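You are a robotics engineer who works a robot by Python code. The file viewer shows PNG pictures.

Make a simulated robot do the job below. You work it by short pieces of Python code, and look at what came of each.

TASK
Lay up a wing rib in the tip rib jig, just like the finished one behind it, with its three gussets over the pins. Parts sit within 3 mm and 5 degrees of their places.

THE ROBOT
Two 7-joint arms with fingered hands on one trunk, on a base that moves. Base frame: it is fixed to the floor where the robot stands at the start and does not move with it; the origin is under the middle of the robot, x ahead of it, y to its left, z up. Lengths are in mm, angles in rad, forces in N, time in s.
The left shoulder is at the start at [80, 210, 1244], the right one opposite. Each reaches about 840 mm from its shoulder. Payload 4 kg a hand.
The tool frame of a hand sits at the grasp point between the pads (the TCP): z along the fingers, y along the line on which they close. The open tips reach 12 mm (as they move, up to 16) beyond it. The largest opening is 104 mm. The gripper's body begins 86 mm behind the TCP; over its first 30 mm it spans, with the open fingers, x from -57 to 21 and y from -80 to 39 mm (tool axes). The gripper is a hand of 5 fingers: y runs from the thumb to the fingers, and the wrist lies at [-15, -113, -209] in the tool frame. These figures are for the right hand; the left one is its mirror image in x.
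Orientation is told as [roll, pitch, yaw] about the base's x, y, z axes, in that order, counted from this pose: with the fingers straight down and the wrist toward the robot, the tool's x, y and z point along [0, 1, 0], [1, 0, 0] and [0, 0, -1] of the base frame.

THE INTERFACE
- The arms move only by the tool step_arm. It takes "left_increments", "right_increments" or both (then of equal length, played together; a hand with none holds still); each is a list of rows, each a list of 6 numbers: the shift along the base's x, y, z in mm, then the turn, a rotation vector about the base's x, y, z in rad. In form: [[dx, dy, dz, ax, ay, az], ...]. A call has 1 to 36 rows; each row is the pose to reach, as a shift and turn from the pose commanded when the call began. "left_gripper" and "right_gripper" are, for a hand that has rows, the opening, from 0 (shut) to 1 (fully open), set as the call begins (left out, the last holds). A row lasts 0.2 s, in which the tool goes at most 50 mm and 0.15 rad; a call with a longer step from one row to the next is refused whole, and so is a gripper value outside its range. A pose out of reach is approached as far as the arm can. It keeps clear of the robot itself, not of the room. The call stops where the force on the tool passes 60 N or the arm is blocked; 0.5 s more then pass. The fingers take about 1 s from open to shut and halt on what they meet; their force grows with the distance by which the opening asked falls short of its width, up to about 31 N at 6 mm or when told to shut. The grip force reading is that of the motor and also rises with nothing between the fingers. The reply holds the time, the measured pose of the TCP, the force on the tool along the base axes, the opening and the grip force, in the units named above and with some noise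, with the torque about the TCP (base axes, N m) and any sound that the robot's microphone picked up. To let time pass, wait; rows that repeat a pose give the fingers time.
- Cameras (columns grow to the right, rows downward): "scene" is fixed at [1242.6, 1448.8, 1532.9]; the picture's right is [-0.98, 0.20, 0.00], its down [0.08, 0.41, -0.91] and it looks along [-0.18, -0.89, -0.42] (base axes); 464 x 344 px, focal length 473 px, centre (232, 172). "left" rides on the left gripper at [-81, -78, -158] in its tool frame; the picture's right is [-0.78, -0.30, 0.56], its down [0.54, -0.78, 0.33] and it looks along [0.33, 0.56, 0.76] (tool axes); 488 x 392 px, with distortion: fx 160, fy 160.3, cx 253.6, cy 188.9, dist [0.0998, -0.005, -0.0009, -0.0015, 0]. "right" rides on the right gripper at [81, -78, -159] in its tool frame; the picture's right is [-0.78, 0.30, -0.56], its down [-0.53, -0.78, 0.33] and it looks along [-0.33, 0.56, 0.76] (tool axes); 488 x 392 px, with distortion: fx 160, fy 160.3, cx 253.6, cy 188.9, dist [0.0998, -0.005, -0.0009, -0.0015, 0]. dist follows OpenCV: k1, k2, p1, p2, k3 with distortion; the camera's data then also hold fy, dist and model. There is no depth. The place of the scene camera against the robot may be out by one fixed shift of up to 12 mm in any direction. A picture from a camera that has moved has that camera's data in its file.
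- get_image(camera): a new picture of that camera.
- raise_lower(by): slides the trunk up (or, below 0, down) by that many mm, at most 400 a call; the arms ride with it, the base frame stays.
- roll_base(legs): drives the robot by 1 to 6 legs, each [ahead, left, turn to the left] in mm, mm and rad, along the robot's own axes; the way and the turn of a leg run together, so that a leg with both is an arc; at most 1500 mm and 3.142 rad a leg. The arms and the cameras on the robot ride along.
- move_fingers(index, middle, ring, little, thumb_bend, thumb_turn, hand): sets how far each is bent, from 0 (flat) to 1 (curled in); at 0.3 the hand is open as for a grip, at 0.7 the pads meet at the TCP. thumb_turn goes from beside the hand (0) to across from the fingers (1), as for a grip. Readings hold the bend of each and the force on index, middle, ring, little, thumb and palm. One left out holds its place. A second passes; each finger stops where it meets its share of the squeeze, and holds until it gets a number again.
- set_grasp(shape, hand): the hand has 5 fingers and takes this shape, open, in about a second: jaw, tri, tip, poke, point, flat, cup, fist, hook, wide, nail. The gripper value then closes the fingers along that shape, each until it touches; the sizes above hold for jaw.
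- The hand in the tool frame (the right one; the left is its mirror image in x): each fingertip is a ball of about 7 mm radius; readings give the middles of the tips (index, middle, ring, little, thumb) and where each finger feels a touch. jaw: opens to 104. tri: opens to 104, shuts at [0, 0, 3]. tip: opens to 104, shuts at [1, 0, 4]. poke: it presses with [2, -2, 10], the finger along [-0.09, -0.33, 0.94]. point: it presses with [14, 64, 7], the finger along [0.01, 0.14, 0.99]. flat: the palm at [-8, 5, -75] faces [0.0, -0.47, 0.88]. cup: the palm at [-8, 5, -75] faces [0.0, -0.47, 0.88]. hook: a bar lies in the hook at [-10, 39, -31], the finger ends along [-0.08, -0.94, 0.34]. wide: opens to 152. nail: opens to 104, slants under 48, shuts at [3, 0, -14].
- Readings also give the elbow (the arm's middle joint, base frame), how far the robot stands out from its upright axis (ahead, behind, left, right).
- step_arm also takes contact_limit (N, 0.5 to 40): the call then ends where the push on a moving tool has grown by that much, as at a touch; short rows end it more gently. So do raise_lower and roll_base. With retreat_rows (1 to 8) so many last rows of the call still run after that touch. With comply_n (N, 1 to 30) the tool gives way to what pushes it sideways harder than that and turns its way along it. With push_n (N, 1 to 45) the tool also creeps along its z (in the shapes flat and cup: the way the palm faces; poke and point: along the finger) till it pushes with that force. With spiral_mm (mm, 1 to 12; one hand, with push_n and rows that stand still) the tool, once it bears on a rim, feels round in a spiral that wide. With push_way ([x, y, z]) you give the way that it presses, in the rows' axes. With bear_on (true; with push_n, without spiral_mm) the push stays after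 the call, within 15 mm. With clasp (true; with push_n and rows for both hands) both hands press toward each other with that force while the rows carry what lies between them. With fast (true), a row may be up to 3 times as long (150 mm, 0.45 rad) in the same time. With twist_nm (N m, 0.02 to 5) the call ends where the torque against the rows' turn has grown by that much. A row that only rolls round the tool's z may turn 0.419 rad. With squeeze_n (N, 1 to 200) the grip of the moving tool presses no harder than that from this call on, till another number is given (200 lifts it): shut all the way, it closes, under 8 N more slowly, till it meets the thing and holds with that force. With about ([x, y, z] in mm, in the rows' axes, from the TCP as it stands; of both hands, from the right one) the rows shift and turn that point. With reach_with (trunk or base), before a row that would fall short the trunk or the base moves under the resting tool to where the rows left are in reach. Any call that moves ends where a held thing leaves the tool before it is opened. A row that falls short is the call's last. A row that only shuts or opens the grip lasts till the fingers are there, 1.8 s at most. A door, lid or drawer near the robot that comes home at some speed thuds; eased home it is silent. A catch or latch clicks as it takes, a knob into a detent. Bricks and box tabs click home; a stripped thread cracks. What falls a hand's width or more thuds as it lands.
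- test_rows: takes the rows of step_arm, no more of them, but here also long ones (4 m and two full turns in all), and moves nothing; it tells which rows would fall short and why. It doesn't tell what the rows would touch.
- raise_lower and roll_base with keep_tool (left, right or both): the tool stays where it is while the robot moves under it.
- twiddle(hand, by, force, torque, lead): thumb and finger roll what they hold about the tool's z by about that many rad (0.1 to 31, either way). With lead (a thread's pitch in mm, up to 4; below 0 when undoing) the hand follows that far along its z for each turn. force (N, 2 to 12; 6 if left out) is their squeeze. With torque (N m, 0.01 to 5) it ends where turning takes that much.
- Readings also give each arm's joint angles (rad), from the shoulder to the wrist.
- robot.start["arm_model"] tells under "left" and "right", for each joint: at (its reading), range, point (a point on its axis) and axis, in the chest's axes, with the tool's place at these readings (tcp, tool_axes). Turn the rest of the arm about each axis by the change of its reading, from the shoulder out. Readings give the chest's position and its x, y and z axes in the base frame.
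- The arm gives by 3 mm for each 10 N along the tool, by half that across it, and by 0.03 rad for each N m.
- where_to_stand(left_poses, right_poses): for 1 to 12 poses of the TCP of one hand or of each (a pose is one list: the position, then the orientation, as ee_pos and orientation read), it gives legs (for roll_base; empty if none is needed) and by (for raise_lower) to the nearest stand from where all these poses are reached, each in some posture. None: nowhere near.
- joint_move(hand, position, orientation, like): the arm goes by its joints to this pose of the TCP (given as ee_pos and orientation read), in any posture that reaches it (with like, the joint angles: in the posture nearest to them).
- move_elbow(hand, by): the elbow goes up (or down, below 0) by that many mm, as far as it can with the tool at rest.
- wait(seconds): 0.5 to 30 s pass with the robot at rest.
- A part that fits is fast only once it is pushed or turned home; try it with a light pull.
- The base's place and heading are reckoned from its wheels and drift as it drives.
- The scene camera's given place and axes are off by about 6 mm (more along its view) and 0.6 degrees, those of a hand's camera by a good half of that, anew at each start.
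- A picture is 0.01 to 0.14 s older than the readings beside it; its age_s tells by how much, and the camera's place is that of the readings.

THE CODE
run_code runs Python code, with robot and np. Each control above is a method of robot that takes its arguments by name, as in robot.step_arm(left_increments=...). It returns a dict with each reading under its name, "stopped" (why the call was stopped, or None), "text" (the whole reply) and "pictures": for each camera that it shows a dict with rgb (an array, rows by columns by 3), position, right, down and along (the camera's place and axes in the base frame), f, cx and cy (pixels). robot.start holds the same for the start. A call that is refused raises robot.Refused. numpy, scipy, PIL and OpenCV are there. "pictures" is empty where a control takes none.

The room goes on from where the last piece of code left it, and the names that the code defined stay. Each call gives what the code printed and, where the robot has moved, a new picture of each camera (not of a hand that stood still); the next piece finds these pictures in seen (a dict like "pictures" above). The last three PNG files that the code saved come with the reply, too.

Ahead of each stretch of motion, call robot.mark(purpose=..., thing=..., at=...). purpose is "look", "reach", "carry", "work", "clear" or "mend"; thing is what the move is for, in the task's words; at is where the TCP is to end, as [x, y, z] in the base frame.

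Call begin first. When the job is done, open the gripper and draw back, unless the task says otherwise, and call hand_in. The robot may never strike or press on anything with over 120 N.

Request:
begin()

```text
The code runs in /workdir/runs/start0.
time_s: 0.0
left_ee_pos: [526.0, 185.1, 1089.9]
left_orientation: [-0.001, 0.001, -0.001]
left_wrist_force: [0.0, 0.6, 0.5]
left_ft_torque: [0.01, -0.01, 0.0]
left_opening: 103.7
left_grasp_force: 0.1
left_shape: jaw
left_bend: [0.3, 0.3, 0.3, 0.3, 0.3, 0.97]
left_finger forces: [0.0, 0.1, 0.1, 0.0, 0.1, 0.0]
left_fingertips: [[-5.9, 57.4, 2.8], [10.6, 58.6, 3.9], [27.5, 59.8, -0.5], [43.6, 56.7, -19.0], [0.3, -58.6, 1.8]]
left_joint angles: [-0.007, 0.826, -0.026, 1.827, 0.0, -2.005, 0.031]
left_elbow: [287.8, 210.2, 1025.8]
right_ee_pos: [495.1, -284.7, 1154.2]
right_orientation: [0.0, 0.0, 0.0]
right_wrist_force: [-1.1, -0.4, -0.6]
right_ft_torque: [-0.03, -0.01, 0.0]
right_opening: 103.5
right_grasp_force: 0.0
right_shape: jaw
right_bend: [0.3, 0.3, 0.3, 0.3, 0.3, 0.97]
right_finger forces: [0.0, 0.0, 0.1, 0.1, 0.0, 0.0]
right_fingertips: [[6.1, 58.5, 2.9], [-10.6, 58.8, 3.3], [-27.9, 58.8, 0.2], [-43.1, 57.4, -19.3], [-0.1, -59.0, 1.2]]
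right_joint angles: [0.75, 1.141, -0.545, 1.831, 0.775, -2.016, 0.326]
right_elbow: [266.7, -399.2, 1104.9]
trunk travel left (down, up): [-619.0, 221.0]
robot x, y, heading: [-2.1, 1.9, 0.002]
stands out: [603.0, 270.0, 274.0, 471.0]
chest position: [4.1, -1.1, 1244.9]
chest axes: [[1.0, 0.0, -0.0028], [0.0, 1.0, 0.0006], [0.0028, -0.0006, 1.0]]
at 0 s; pictures: scene, right, left
```

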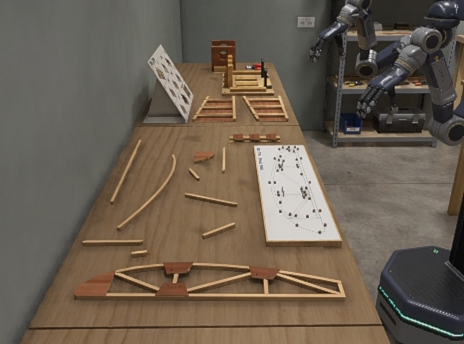

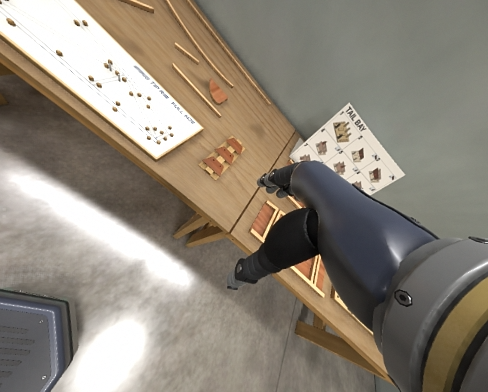

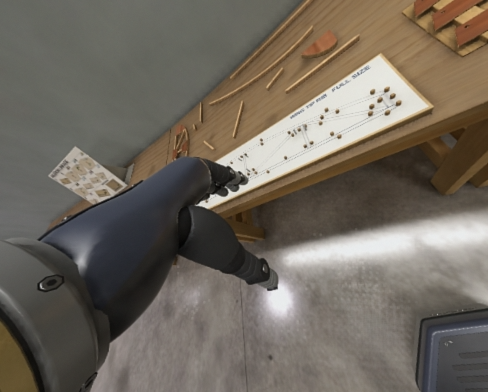

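```python
import cv2, numpy as np
from PIL import Image
print(robot.start.keys())
P=robot.start['pictures']
for k,v in P.items():
    print(k,{a:b for a,b in v.items() if a!='rgb'})
def up(rgb,box=None,s=4,name='a.png'):
    if box is not None:
        x0,y0,x1,y1=box; rgb=rgb[y0:y1,x0:x1]
    im=cv2.resize(rgb,None,fx=s,fy=s,interpolation=cv2.INTER_CUBIC)
    Image.fromarray(im).save(name); return im
up(P['scene']['rgb'],(60,110,380,320),5,'a.png')
up(P['left']['rgb'],(150,0,488,230),4,'b.png')
up(P['right']['rgb'],(0,0,300,230),4,'c.png')
print(robot.start['arm_model'])
```

```text
dict_keys(['stopped', 'text', 'time_s', 'left_ee_pos', 'left_orientation', 'left_wrist_force', 'left_ft_torque', 'left_opening', 'left_grasp_force', 'left_shape', 'left_bend', 'left_finger forces', 'left_fingertips', 'left_joint angles', 'left_elbow', 'right_ee_pos', 'right_orientation', 'right_wrist_force', 'right_ft_torque', 'right_opening', 'right_grasp_force', 'right_shape', 'right_bend', 'right_finger forces', 'right_fingertips', 'right_joint angles', 'right_elbow', 'trunk travel left (down, up)', 'robot x, y, heading', 'stands out', 'chest position', 'chest axes', 'pictures', 'arm_model'])
scene {'position': array([1242.6, 1448.8, 1532.9]), 'right': array([-0.9796,  0.2008,  0.    ]), 'down': array([ 0.0843,  0.4111, -0.9077]), 'along': array([-0.1822, -0.8892, -0.4197]), 'f': 472.6, 'cx': 232.0, 'cy': 172.0, 'age_s': 0.095}
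right {'position': array([ 416.1, -206. , 1313.2]), 'right': array([ 0.2974, -0.7776,  0.554 ]), 'down': array([-0.7768, -0.5345, -0.3332]), 'along': array([ 0.5552, -0.3313, -0.7629]), 'f': 160.0, 'cx': 253.6, 'cy': 188.9, 'fy': 160.3, 'dist': array([ 0.0998, -0.005 , -0.0009, -0.0015,  0.    ]), 'model': 'radial', 'age_s': 0.034}
left {'position': array([ 448.1,  104.1, 1248.9]), 'right': array([-0.2971, -0.775 , -0.5578]), 'down': array([-0.777 ,  0.5358, -0.3304]), 'along': array([ 0.5549,  0.3352, -0.7613]), 'f': 160.0, 'cx': 253.6, 'cy': 188.9, 'fy': 160.3, 'dist': array([ 0.0998, -0.005 , -0.0009, -0.0015,  0.    ]), 'model': 'radial', 'age_s': 0.016}
{'left': {'at': [-0.00698, 0.82554, -0.02583, 1.82771, 0.00035, -2.00608, 0.03107], 'range': [[-1.8675, 1.8675], [-1.15192, 2.16421], [-2.56563, 2.56563], [0.03491, 2.56563], [-2.86234, 2.86234], [-2.00713, 2.00713], [-3.00197, 3.00197]], 'point': [[76.3, 210.8, 70.2], [76.5, 210.7, 0.2], [142.8, 210.2, -60.7], [284.1, 209.7, -217.4], [311.1, 207.3, -123.2], [406.2, 201.6, 57.2], [448.6, 201.6, 1.5]], 'axis': [[-0.0028, 0.0006, 1.0], [-0.007, -1.0, 0.0006], [-0.7368, 0.0055, 0.6761], [-0.0244, -0.9995, -0.0184], [-0.4662, 0.0277, -0.8842], [-0.0247, -0.9995, -0.0183], [-0.6052, 0.0004, 0.796]], 'slides': [False, False, False, False, False, False, False], 'tcp': [520.6, 186.5, -151.5], 'tool_axes': [[0.0, 1.0, -0.0005], [1.0, 0.0, 0.0043], [0.0043, -0.0005, -1.0]]}, 'right': {'at': [0.75049, 1.14057, -0.54419, 1.83033, 0.77545, -2.01516, 0.32725], 'range': [[-1.8675, 1.8675], [-1.15192, 2.16421], [-2.56563, 2.56563], [0.03491, 2.56563], [-2.86234, 2.86234], [-2.00713, 2.00713], [-3.00197, 3.00197]], 'point': [[76.3, -209.2, 70.4], [76.5, -209.3, 0.4], [136.5, -265.1, -36.9], [264.1, -398.0, -139.6], [288.4, -358.9, -53.0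], [374.2, -299.6, 122.3], [416.5, -299.7, 66.6]], 'axis': [[0.0028, -0.0006, -1.0], [-0.682, -0.7313, -0.0015], [0.6659, -0.6201, -0.4148], [-0.427, -0.7727, 0.4698], [0.4204, 0.2903, 0.8596], [0.2555, -0.947, 0.1949], [0.6054, -0.0004, -0.7959]], 'slides': [False, False, False, False, False, False, False], 'tcp': [488.6, -284.7, -86.4], 'tool_axes': [[0.0003, 1.0, -0.0003], [1.0, -0.0003, 0.0045], [0.0045, -0.0003, -1.0]]}}
at 0 s; pictures: a.png, b.png, c.png
```

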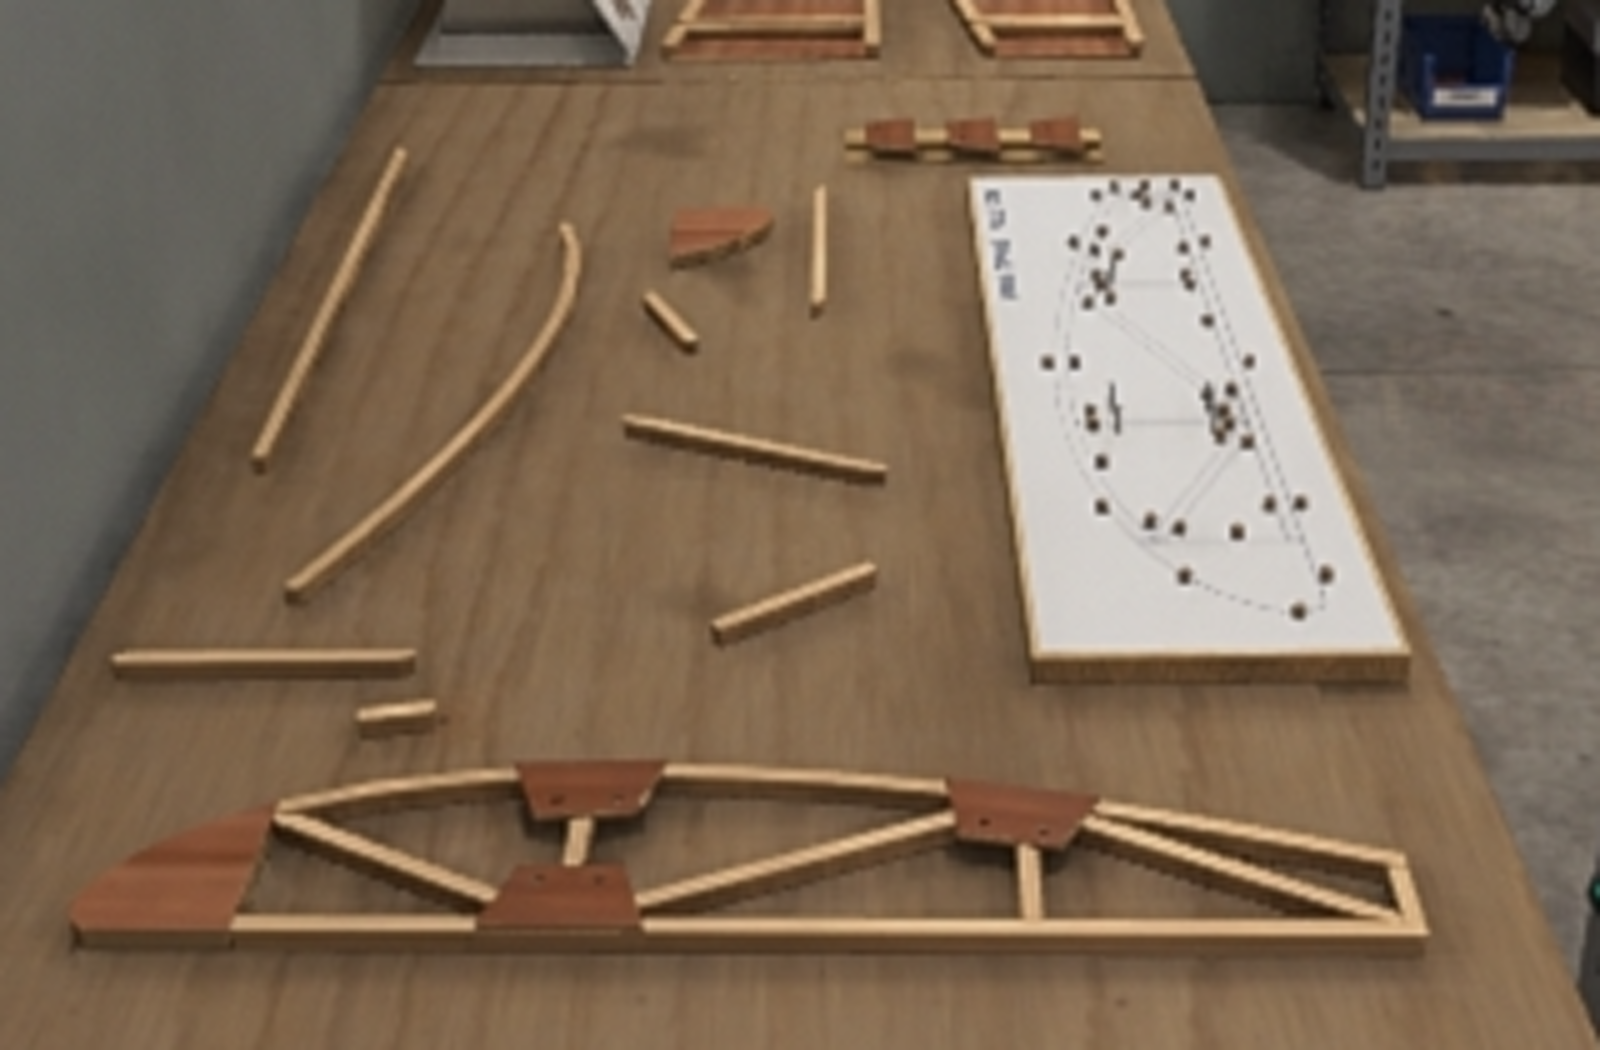

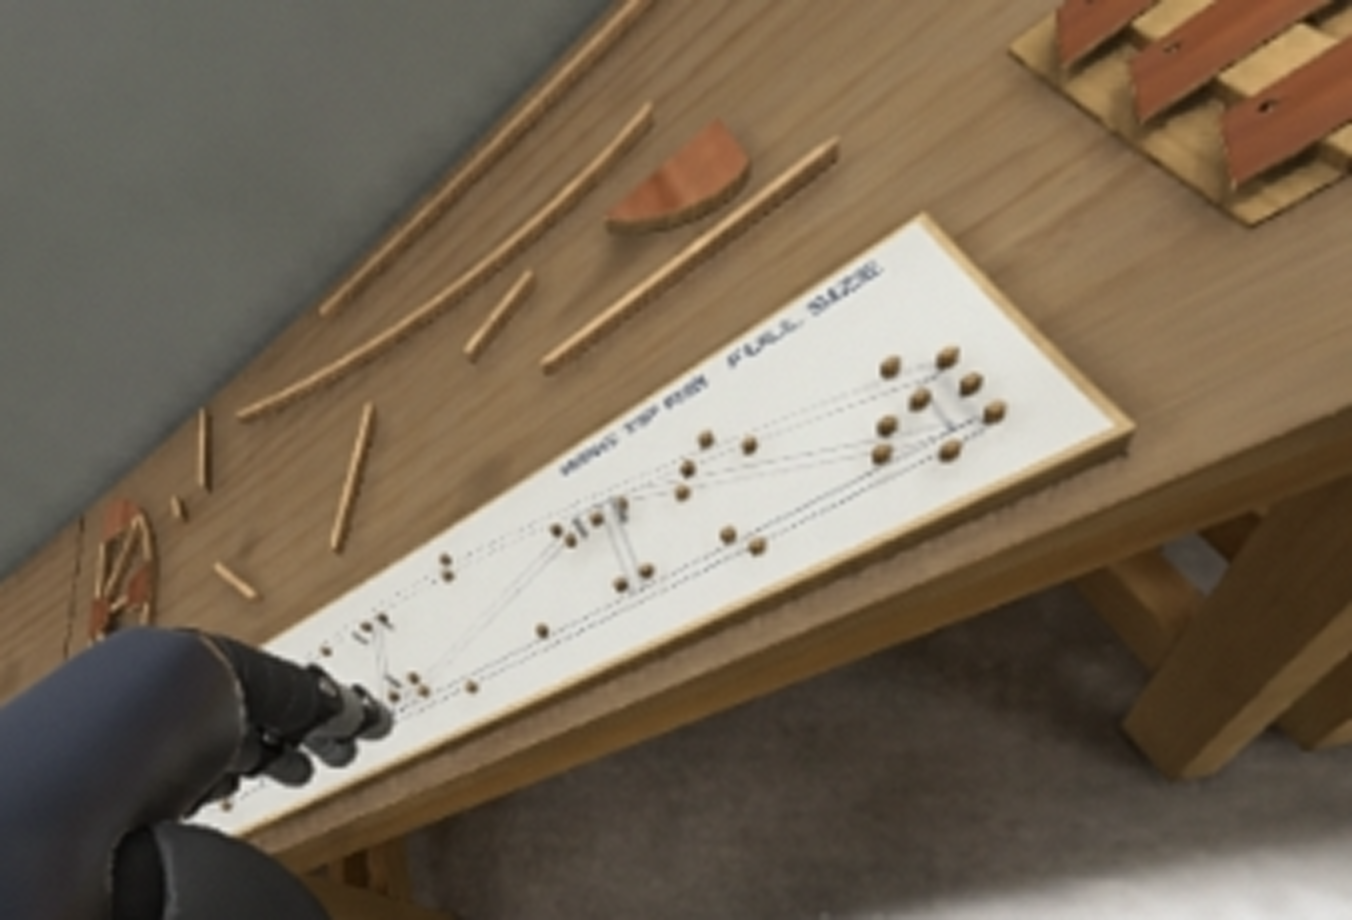

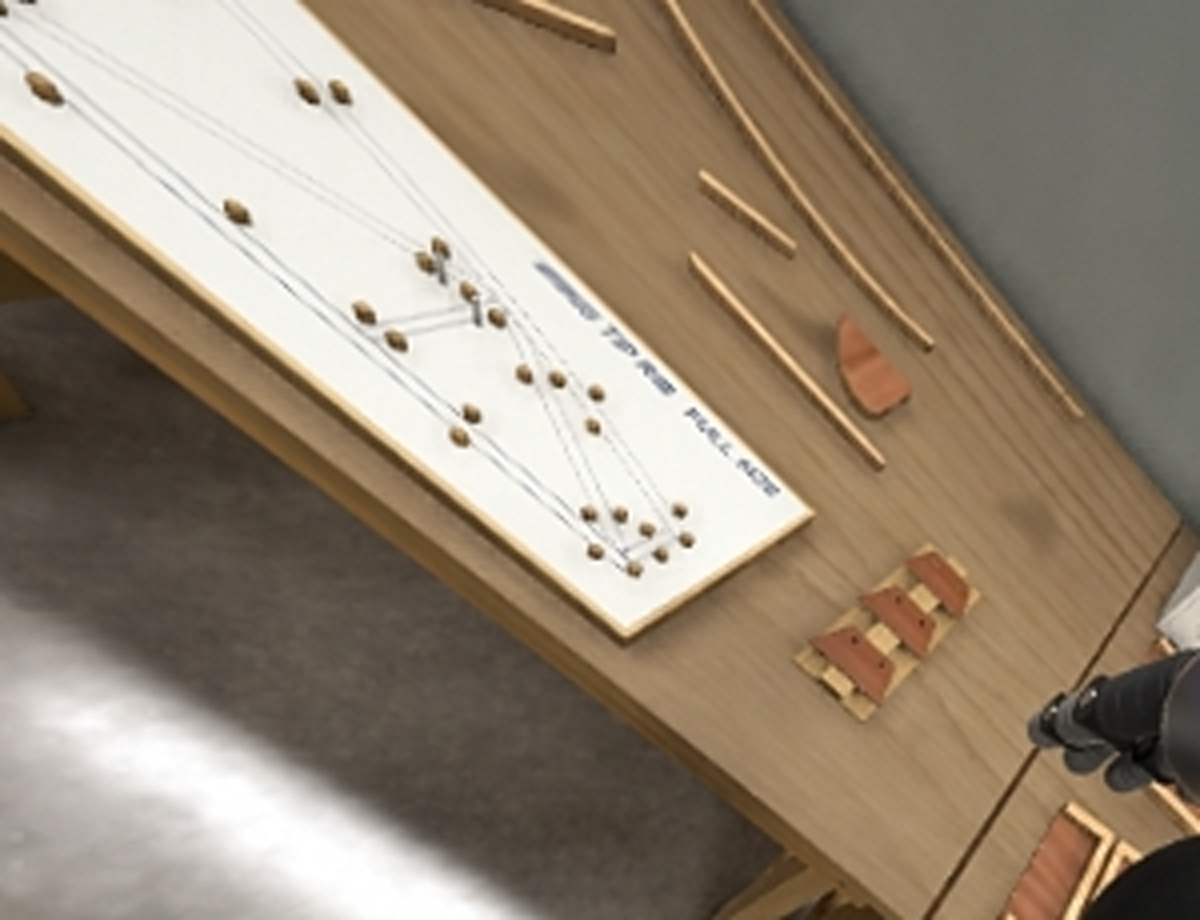

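```python
def avg(cam,n=8):
    acc=None
    for i in range(n):
        r=robot.get_image(camera=cam); p=r['pictures'][cam]
        acc=p['rgb'].astype(np.float32) if acc is None else acc+p['rgb']
    q=dict(p); q['rgb']=np.clip(acc/n,0,255).round().astype(np.uint8); q['f32']=acc/n
    return q
def camR(c): return np.array([c['right'],c['down'],c['along']])
def proj(c,X):
    X=np.asarray(X,float); sh=X.shape[:-1]
    Y=(X.reshape(-1,3)-c['position'])@camR(c).T
    z=np.maximum(Y[:,2],1e-3); x=Y[:,0]/z; y=Y[:,1]/z
    if 'dist' in c:
        k1,k2,p1,p2,k3=c['dist']; r2=x*x+y*y
        bad=r2>7
        f=1+k1*r2+k2*r2*r2+k3*r2**3
        x,y=x*f+2*p1*x*y+p2*(r2+2*x*x), y*f+p1*(r2+2*y*y)+2*p2*x*y
        x[bad]=99
    uv=np.stack([c['f']*x+c['cx'],c.get('fy',c['f'])*y+c['cy']],-1)
    return uv.reshape(sh+(2,))
def ray(c,uv):
    uv=np.asarray(uv,float).reshape(-1,2)
    xd=(uv[:,0]-c['cx'])/c['f']; yd=(uv[:,1]-c['cy'])/c.get('fy',c['f'])
    x,y=xd.copy(),yd.copy()
    if 'dist' in c:
        k1,k2,p1,p2,k3=c['dist']
        for i in range(40):
            r2=x*x+y*y; f=1+k1*r2+k2*r2*r2+k3*r2**3
            x=(xd-2*p1*x*y-p2*(r2+2*x*x))/f; y=(yd-p1*(r2+2*y*y)-2*p2*x*y)/f
    d=np.stack([x,y,np.ones_like(x)],-1)@camR(c)
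    return d/np.linalg.norm(d,axis=1,keepdims=True)
def onz(c,uv,z):
    d=ray(c,uv); t=(z-c['position'][2])/d[:,2]
    return c['position']+d*t[:,None]
def tri(obs):
    A=np.zeros((3,3)); b=np.zeros(3)
    for c,uv in obs:
        d=ray(c,uv)[0]; M=np.eye(3)-np.outer(d,d); A+=M; b+=M@c['position']
    X=np.linalg.solve(A,b)
    return X,[np.round(proj(c,X)-uv,1) for c,uv in obs]
S0=avg('scene',16); L0=avg('left',16); R0=avg('right',16)
def px(p,box,s): return np.array([(p[0]+.5)/s-.5+box[0],(p[1]+.5)/s-.5+box[1]])
bs,bl,br=(60,110),(150,0),(0,0)
print(tri([(S0,px((970,177),bs,5)),(L0,px((922,212),bl,4)),(R0,px((814,515),br,4))]))
print(tri([(S0,px((1222,175),bs,5)),(L0,px((1134,427),bl,4)),(R0,px((626,640),br,4))]))
print(tri([(L0,px((922,212),bl,4)),(R0,px((814,515),br,4))]))
print(tri([(L0,px((1134,427),bl,4)),(R0,px((626,640),br,4))]))
print(tri([(S0,px((818,303),bs,5)),(L0,px((545,362),bl,4)),(R0,px((692,256),br,4))]))
print(tri([(S0,px((820,188),bs,5)),(L0,px((836,142),bl,4)),(R0,px((884,462),br,4))]))
up(S0['rgb'],(60,110,380,320),5,'a.png')
```

```text
(array([ 827.79147263, -151.9954752 ,  878.27259673]), [array([1. , 0.7]), array([-0.1,  1.6]), array([ 1.9, -1.2])])
(array([ 640.85511531, -115.55728121,  878.96371842]), [array([1.3, 0.7]), array([0.9, 0. ]), array([ 2.3, -1.3])])
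(array([ 820.22226092, -149.52438625,  883.05820373]), [array([1.2, 1.6]), array([ 0.7, -1.3])])
(array([ 637.56188059, -113.75439244,  879.90884852]), [array([1.4, 1.3]), array([ 0.8, -1.1])])
(array([979.22775834,  31.80403647, 871.61434605]), [array([0.9, 0.5]), array([-0. ,  1.3]), array([ 1.9, -0.8])])
(array([ 939.08868763, -169.9339549 ,  871.06633963]), [array([1. , 0.7]), array([-0.8,  1.3]), array([ 1.6, -0.5])])
at 0 s; pictures: a.png
```

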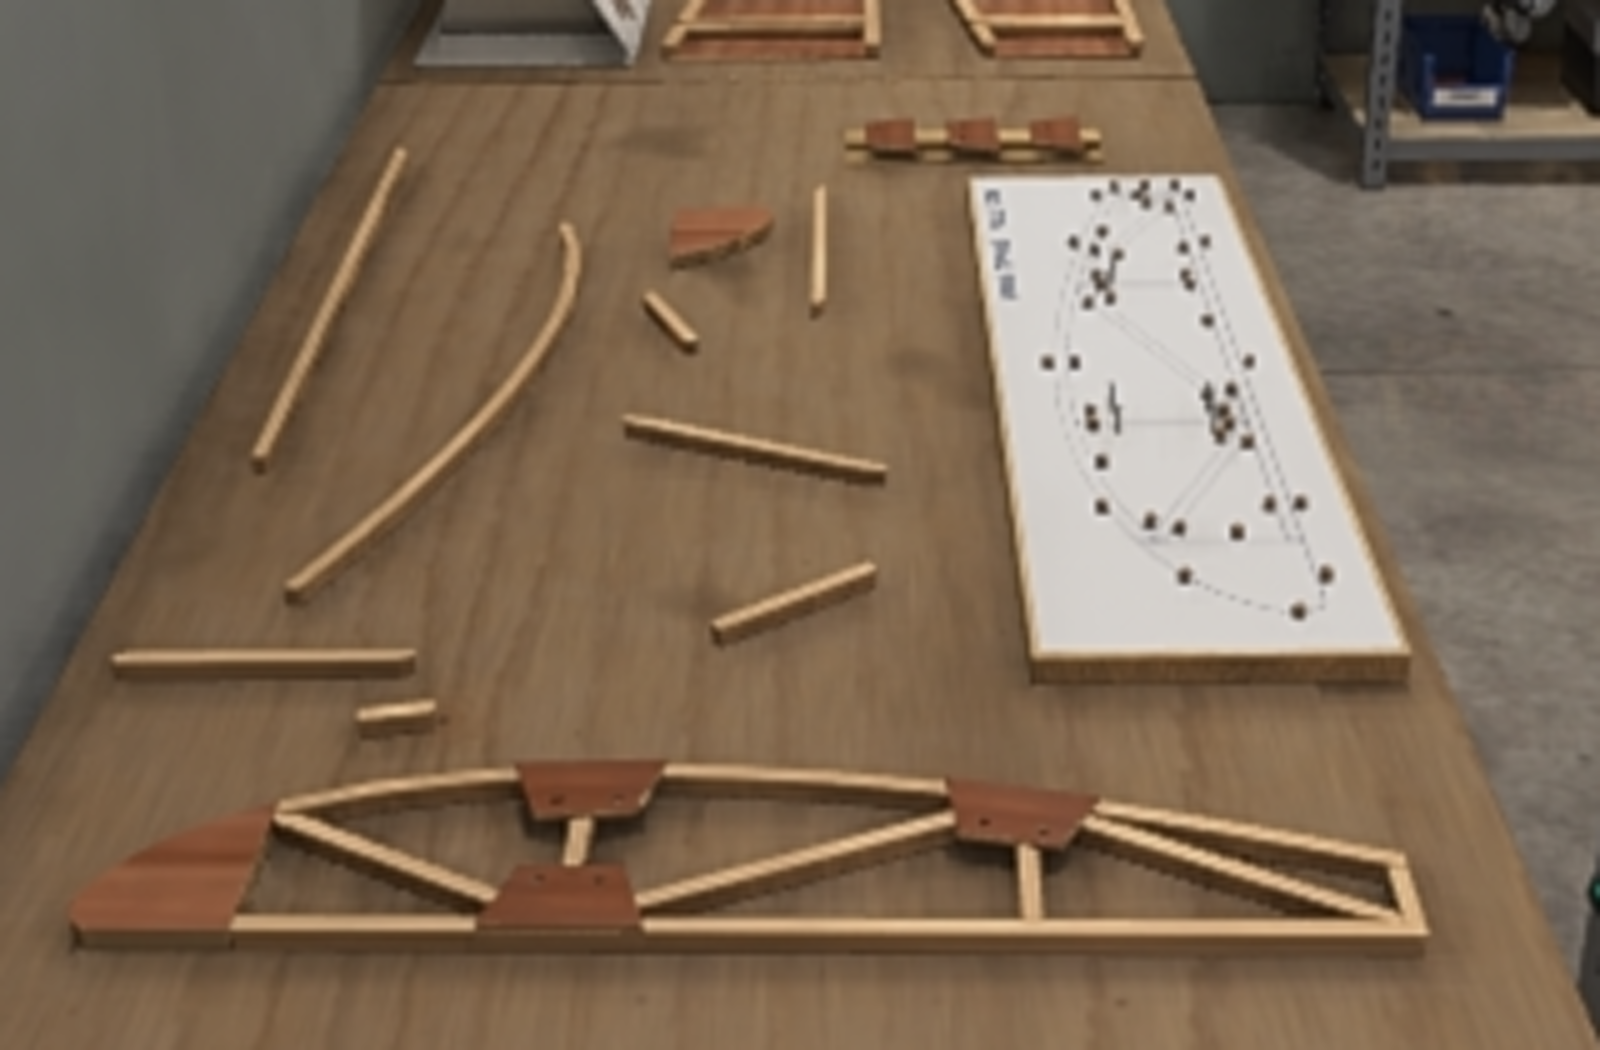

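```python
def ortho(c,z,xr,yr,res=1.0,grid=50,name=None,rot=0.0,org=(0,0)):
    # image: up=+x, left=+y ; (in frame rotated by rot about org)
    xs=np.arange(xr[1],xr[0],-res); ys=np.arange(yr[1],yr[0],-res)
    Xg,Yg=np.meshgrid(xs,ys,indexing='ij')
    cs,sn=np.cos(rot),np.sin(rot)
    W=np.stack([org[0]+cs*Xg-sn*Yg,org[1]+sn*Xg+cs*Yg,np.full_like(Xg,z)],-1)
    uv=proj(c,W).astype(np.float32)
    im=cv2.remap(c['rgb'],uv[...,0],uv[...,1],cv2.INTER_CUBIC)
    if grid:
        im=im.copy()
        for x in np.arange(np.ceil(xr[0]/grid)*grid,xr[1],grid):
            r=int(round((xr[1]-x)/res)); cv2.line(im,(0,r),(12,r),(0,255,255),1); cv2.putText(im,str(int(x)),(14,r+4),0,0.4,(0,255,255),1)
            for y in np.arange(np.ceil(yr[0]/grid)*grid,yr[1],grid):
                cc=int(round((yr[1]-y)/res)); cv2.drawMarker(im,(cc,r),(0,200,255),0,5,1)
        for y in np.arange(np.ceil(yr[0]/grid)*grid,yr[1],grid):
            cc=int(round((yr[1]-y)/res)); cv2.putText(im,str(int(y)),(cc-12,12),0,0.4,(0,255,255),1)
    if name: Image.fromarray(im).save(name)
    return im
ortho(S0,871,(550,1500),(-400,900),0.9,name='a.png');
ortho(L0,879,(550,1200),(-400,700),0.75,name='b.png');
ortho(R0,879,(550,1200),(-400,700),0.75,name='c.png');
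```

```text
at 0 s; pictures: a.png, b.png, c.png
```

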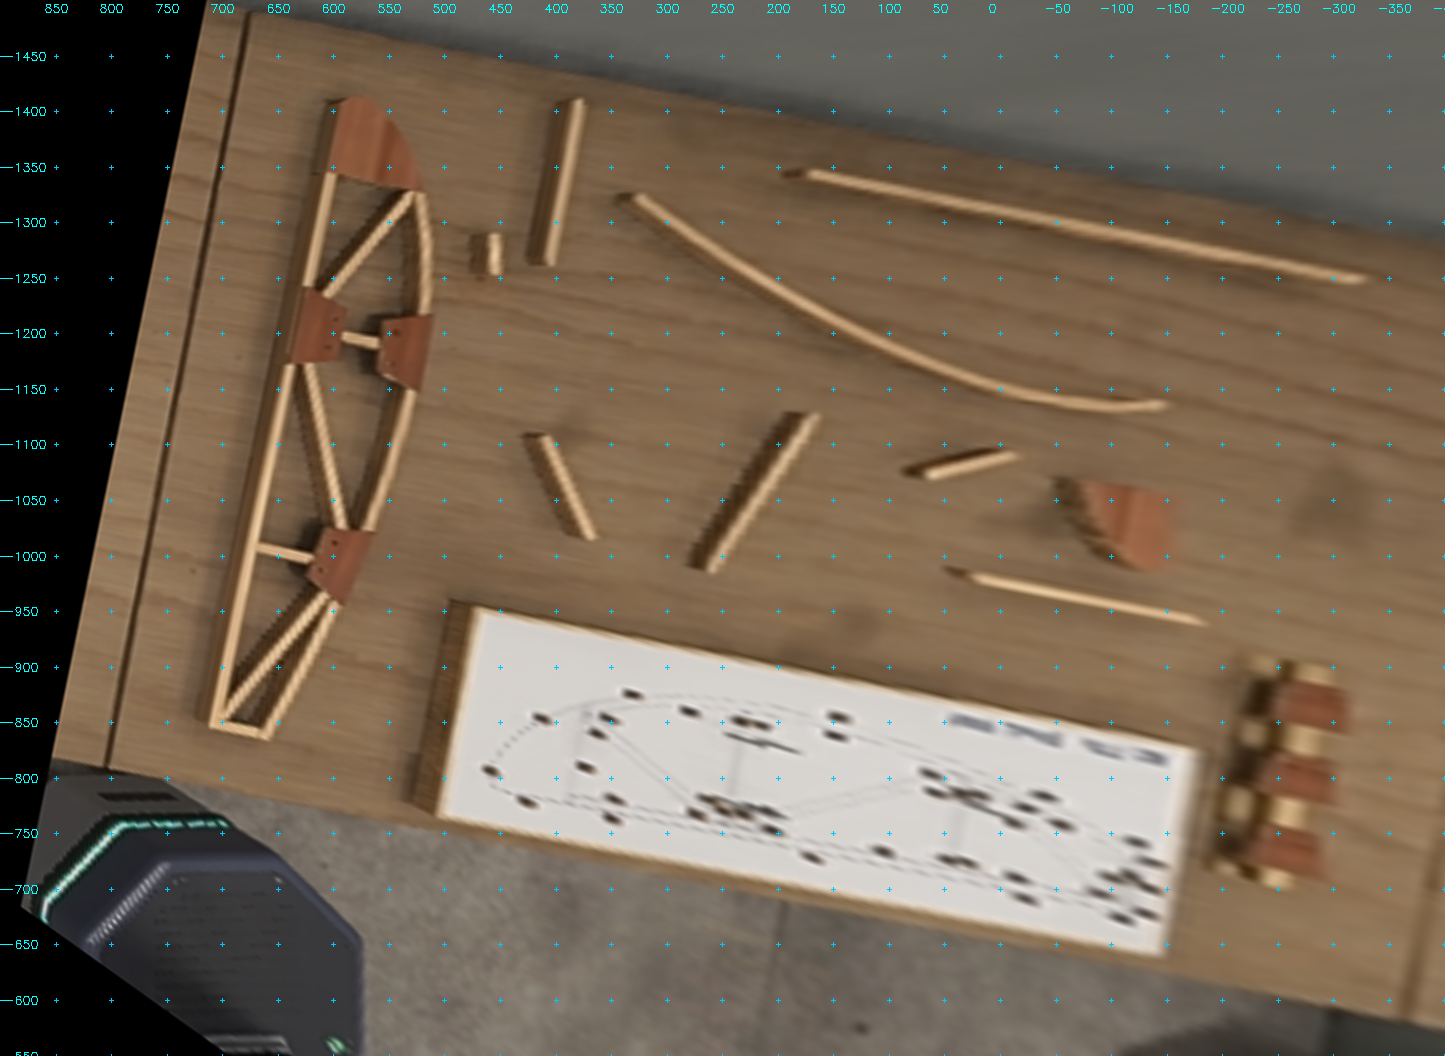

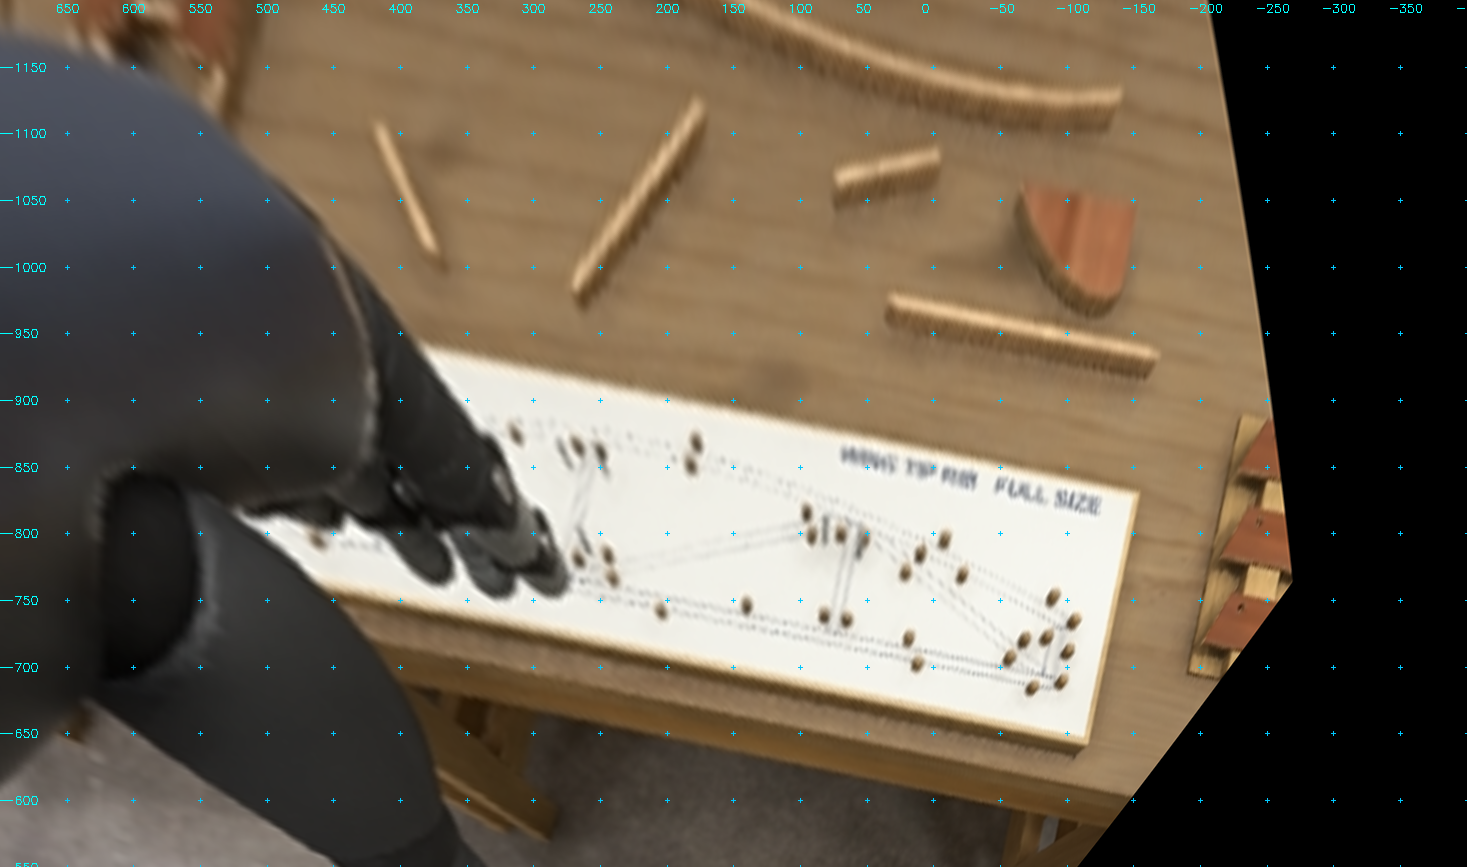

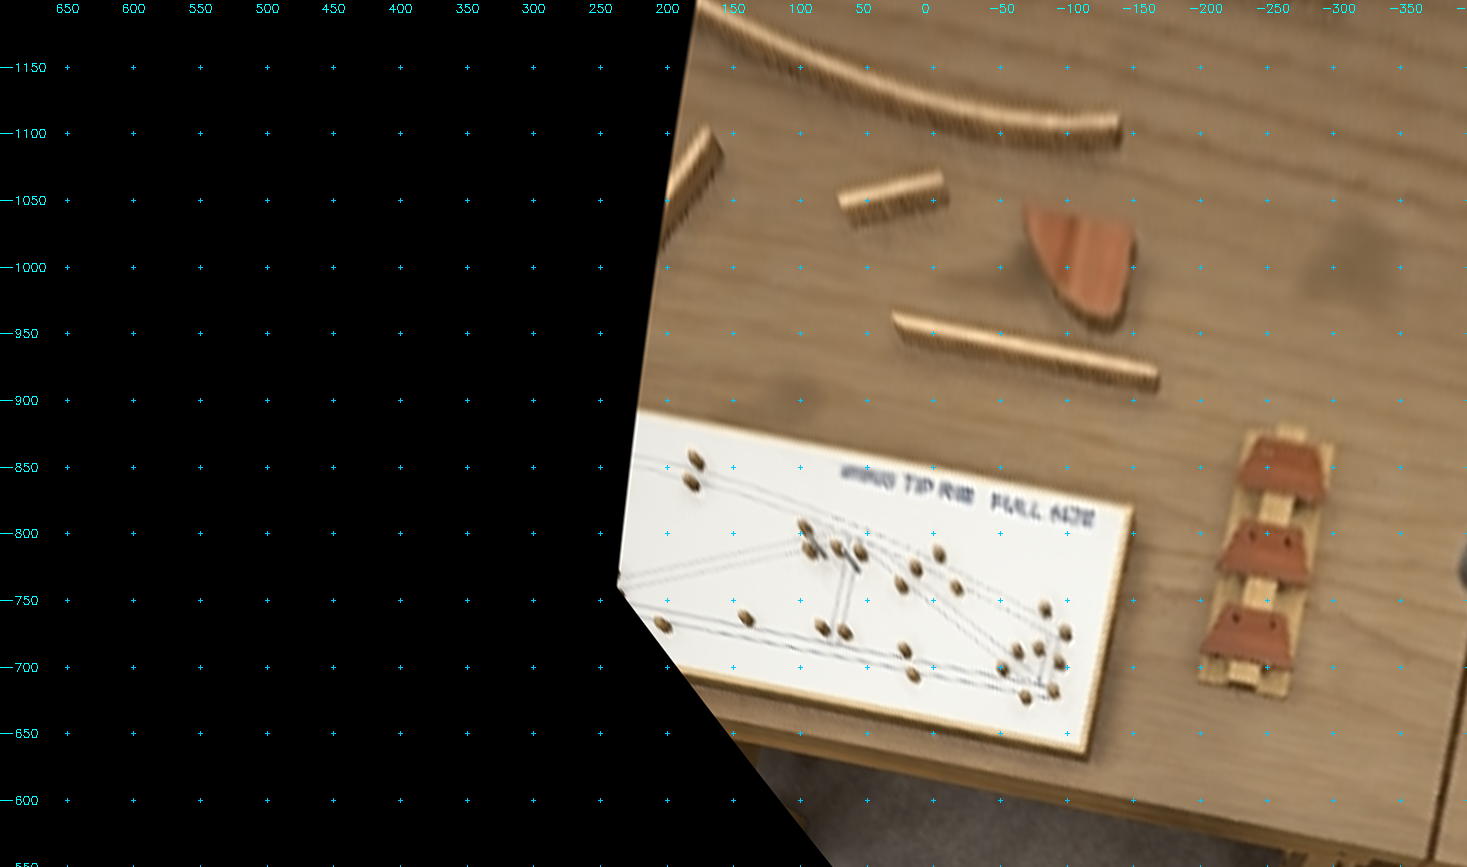

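```python
TH=-0.2022
up(S0['rgb'],(290,0,464,344),3,'a.png')
a=ortho(L0,0,(-300,1400),(-1200,1400),3,grid=200,rot=TH)
b=ortho(R0,0,(-300,1400),(-1200,1400),3,grid=200,rot=TH)
Image.fromarray(np.vstack([a,b])).save('b.png')
ortho(S0,871,(600,1400),(-200,1000),0.85,name='c.png',rot=TH);
import inspect
print([m for m in dir(robot) if not m.startswith('_')])
for x in (700,750,800,850,900):
    r=robot.where_to_stand(left_poses=[[x,210,870,0,0,0]])
    print(x,r['text'])
```

```text
['Refused', 'start']
700 legs: [[75.0, 0.0, 0.0]]
by: 0.0
750 legs: [[150.0, 0.0, 0.0]]
by: 0.0
800 legs: [[150.0, 0.0, 0.0]]
by: -100.0
850 legs: [[225.0, 0.0, 0.0]]
by: 0.0
900 legs: [[300.0, 0.0, 0.0]]
by: 0.0
at 0 s; pictures: scene, a.png, b.png, c.png
```

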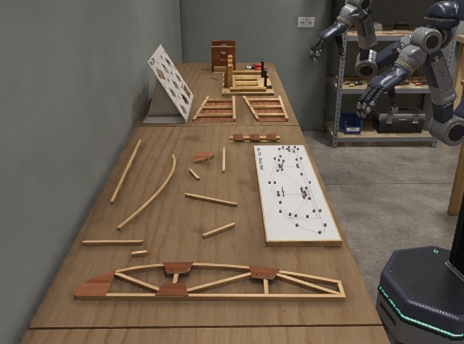

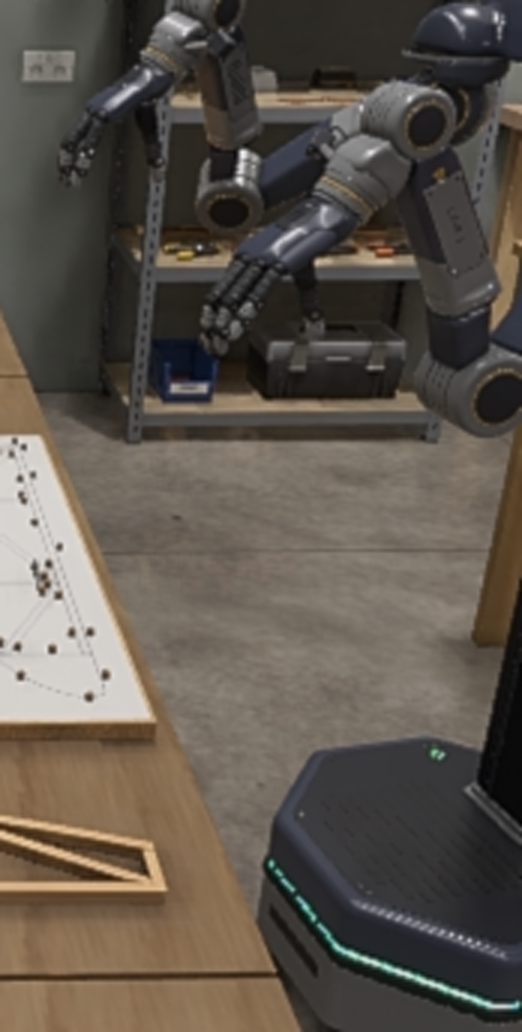

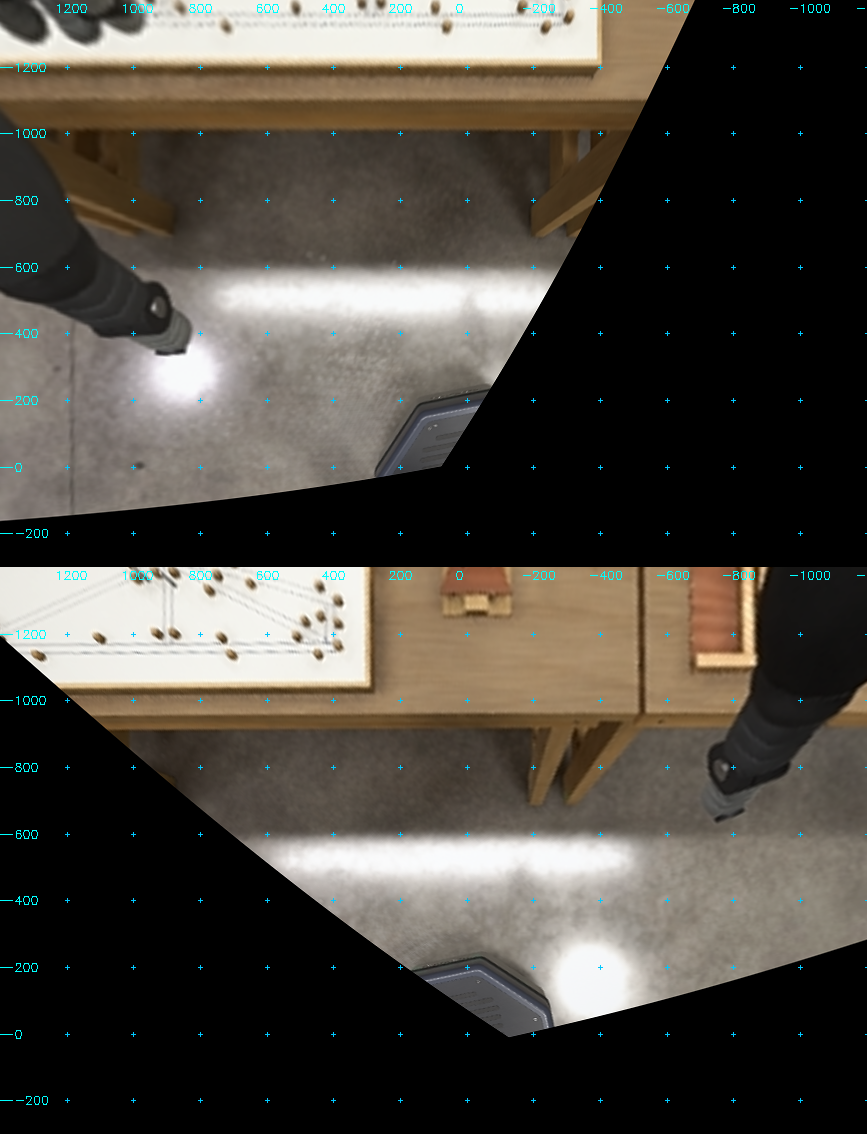

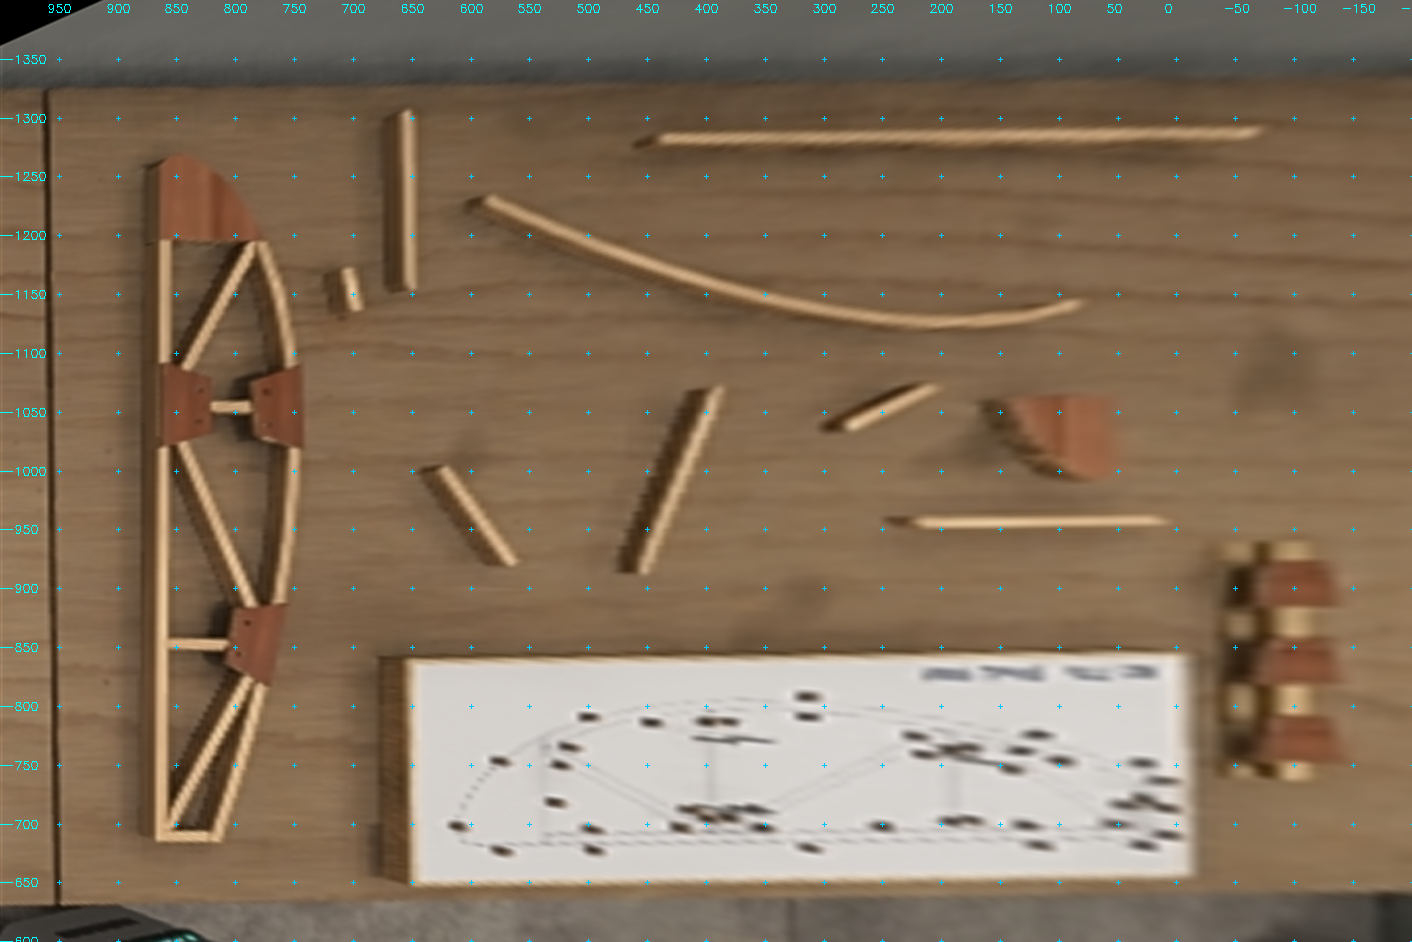

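```python
from scipy.spatial.transform import Rotation as Rot
from scipy.optimize import least_squares
AM=robot.start['arm_model']
R0t=np.array([[0,1,0],[1,0,0],[0,0,-1.]]).T
def ori2R(o): return Rot.from_euler('xyz',o).as_matrix()@R0t
def R2ori(R): return Rot.from_matrix(R@R0t.T).as_euler('xyz')
def rodr(a,t):
    K=np.array([[0,-a[2],a[1]],[a[2],0,-a[0]],[-a[1],a[0],0]]); return np.eye(3)+np.sin(t)*K+(1-np.cos(t))*K@K
def fk(h,q,full=False):
    m=AM[h]; R=np.eye(3); t=np.zeros(3); pts=[]; axs=[]
    for i in range(7):
        a=np.array(m['axis'][i]); a/=np.linalg.norm(a); p=np.array(m['point'][i])
        pts.append(R@p+t); axs.append(R@a)
        Ri=rodr(a,q[i]-m['at'][i]); t=R@(p-Ri@p)+t; R=R@Ri
    P=R@np.array(m['tcp'])+t; RR=R@np.array(m['tool_axes']).T
    return (P,RR,np.array(pts),np.array(axs)) if full else (P,RR)
def ik(h,P,R,q0,it=60):
    lo,hi=np.array(AM[h]['range']).T; q=np.array(q0,float)
    for k in range(it):
        p,r,pts,axs=fk(h,q,True)
        e=np.r_[(P-p)/300,Rot.from_matrix(R@r.T).as_rotvec()]
        if np.linalg.norm(e)<1e-3: return q,True
        J=np.vstack([np.cross(axs,p-pts).T/300,axs.T])
        W=np.ones(7)
        for _ in range(3):
            Jw=J*W; dq=W*(Jw.T@np.linalg.solve(Jw@Jw.T+1e-3*np.eye(6),e))
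            bad=((q+dq>hi-0.03)&(dq>0))|((q+dq<lo+0.03)&(dq<0))
            if not bad.any(): break
            W[bad]=0.0
        n=np.abs(dq).max()
        if n>0.4: dq*=0.4/n
        q=np.clip(q+dq,lo+0.03,hi-0.03)
    return q,False
print(fk('left',robot.start['left_joint angles']))
# column front from the scene picture
for p in [(478,790),(520,400)]:
    d=ray(S0,px(p,(290,0),3))[0]
    for y in (0,60,100):
        t=(y-S0['position'][1])/d[1]; print(p,np.round(S0['position']+t*d))
r=robot.test_rows(left_increments=[[-200,0,-220,0,0,0]]); print(r['text'])
r=robot.test_rows(left_increments=[[-280,0,-220,0,0,0]]); print(r['text'])
r=robot.test_rows(left_increments=[[200,0,-220,0,0,0]]); print(r['text'])
print(r.keys())
```

```text
(array([ 520.94453167,  186.52477492, -151.34449782]), array([[-1.12025436e-04,  9.99996026e-01,  5.14054001e-03],
       [ 1.00000010e+00,  1.10808180e-04, -1.80961530e-04],
       [-1.81538120e-04,  5.14051937e-03, -9.99996141e-01]]))
(478, 790) [ -0.   0. 333.]
(478, 790) [ 51.  60. 383.]
(478, 790) [ 86. 100. 416.]
(520, 400) [ 70.   0. 927.]
(520, 400) [118.  60. 952.]
(520, 400) [150. 100. 969.]
every row is in reach
left fingertips at the last pose, as now bent (base frame): [[383.0, 180.0, 867.0], [384.0, 197.0, 866.0], [385.0, 214.0, 870.0], [382.0, 229.0, 889.0], [266.0, 186.0, 868.0]]
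every row is in reach
left fingertips at the last pose, as now bent (base frame): [[303.0, 180.0, 867.0], [304.0, 197.0, 866.0], [305.0, 214.0, 870.0], [302.0, 229.0, 889.0], [186.0, 186.0, 868.0]]
every row is in reach
left fingertips at the last pose, as now bent (base frame): [[783.0, 180.0, 867.0], [784.0, 197.0, 866.0], [785.0, 214.0, 870.0], [782.0, 229.0, 889.0], [666.0, 186.0, 868.0]]
dict_keys(['stopped', 'text', 'every row is in reach', 'left fingertips at the last pose, as now bent (base frame)', 'pictures'])
at 0 s; pictures: scene
```

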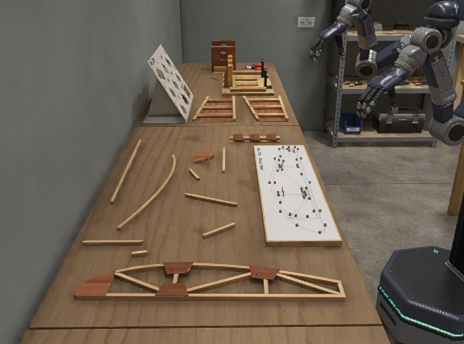

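```python
cur=dict(robot.start)
def test_pose(h,P,yaw,pitch=0,via=None):
    p0=np.array(cur[h+'_ee_pos']); o0=cur[h+'_orientation']
    rows=[]
    n=max(1,int(np.ceil(abs(yaw-o0[2])/1.0)))
    for k in range(1,n+1):
        y=o0[2]+(yaw-o0[2])*k/n
        R=ori2R([0,pitch*k/n,y])
        rv=Rot.from_matrix(R@ori2R(o0).T).as_rotvec()
        rows.append(list(map(float,np.r_[(np.array(P)-p0)*k/n,rv])))
    r=robot.test_rows(**{h+'_increments':rows})
    return r['text']
for yaw in (0,-1.57,1.57):
    print('yaw',yaw)
    for x in (800,750,700,650,600,500,400,300,200):
        s=''
        for y in (500,400,300,200,100,0,-100,-200,-300):
            t=test_pose('left',[x,y,875],yaw)
            s+=' o' if t.startswith('every') else ' .'
        print(x,s)
print(test_pose('left',[780,200,875],0))
print(test_pose('left',[300,0,875],3.1))
print(test_pose('left',[300,0,875],-3.1))
```

```text
yaw 0
800  . . . . . . . . .
750  . . o o o . . . .
700  . o o o o o . . .
650  o o o o o o o . .
600  o o o o o o o o .
500  o o o o o o o o .
400  o o o o o o o o o
300  o o o o o o o o o
200  o o o . o o o o o
yaw -1.57
800  . . . . . . . . .
750  . . . . . . . . .
700  . . . . . . . . .
650  . . . . . . . . .
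600  . . o o o o o . .
500  . o o o o o o o .
400  o o o o o o o o o
300  o o o o o o o o o
200  o o o o o o o o o
yaw 1.57
800  . . . . . . . . .
750  . . . . . . . . .
700  . . . . . . . . .
650  . o o o . . . . .
600  o o o o o . . . .
500  o o o o o o . . .
400  o o o o o o o . .
300  o o o o o o o o .
200  o o o . . . . . .
left hand would fall short: row 1 (row 1: joint 4 at its end (1 is at the shoulder); short by 7.0 mm and 0.0 rad; the last pose is in reach with the trunk moved by -50.0 mm; with reach_with the robot looks for a place from which the rows are in reach)
left fingertips at the last pose, as now bent (base frame): [[837.0, 195.0, 872.0], [838.0, 212.0, 871.0], [839.0, 229.0, 876.0], [836.0, 244.0, 895.0], [720.0, 201.0, 873.0]]
every row is in reach
left fingertips at the last pose, as now bent (base frame): [[242.0, 9.0, 872.0], [240.0, -8.0, 871.0], [238.0, -25.0, 876.0], [241.0, -40.0, 895.0], [358.0, -2.0, 873.0]]
every row is in reach
left fingertips at the last pose, as now bent (base frame): [[241.0, 4.0, 872.0], [241.0, -13.0, 871.0], [241.0, -30.0, 876.0], [244.0, -45.0, 895.0], [358.0, 3.0, 873.0]]
at 0 s; pictures: scene
```

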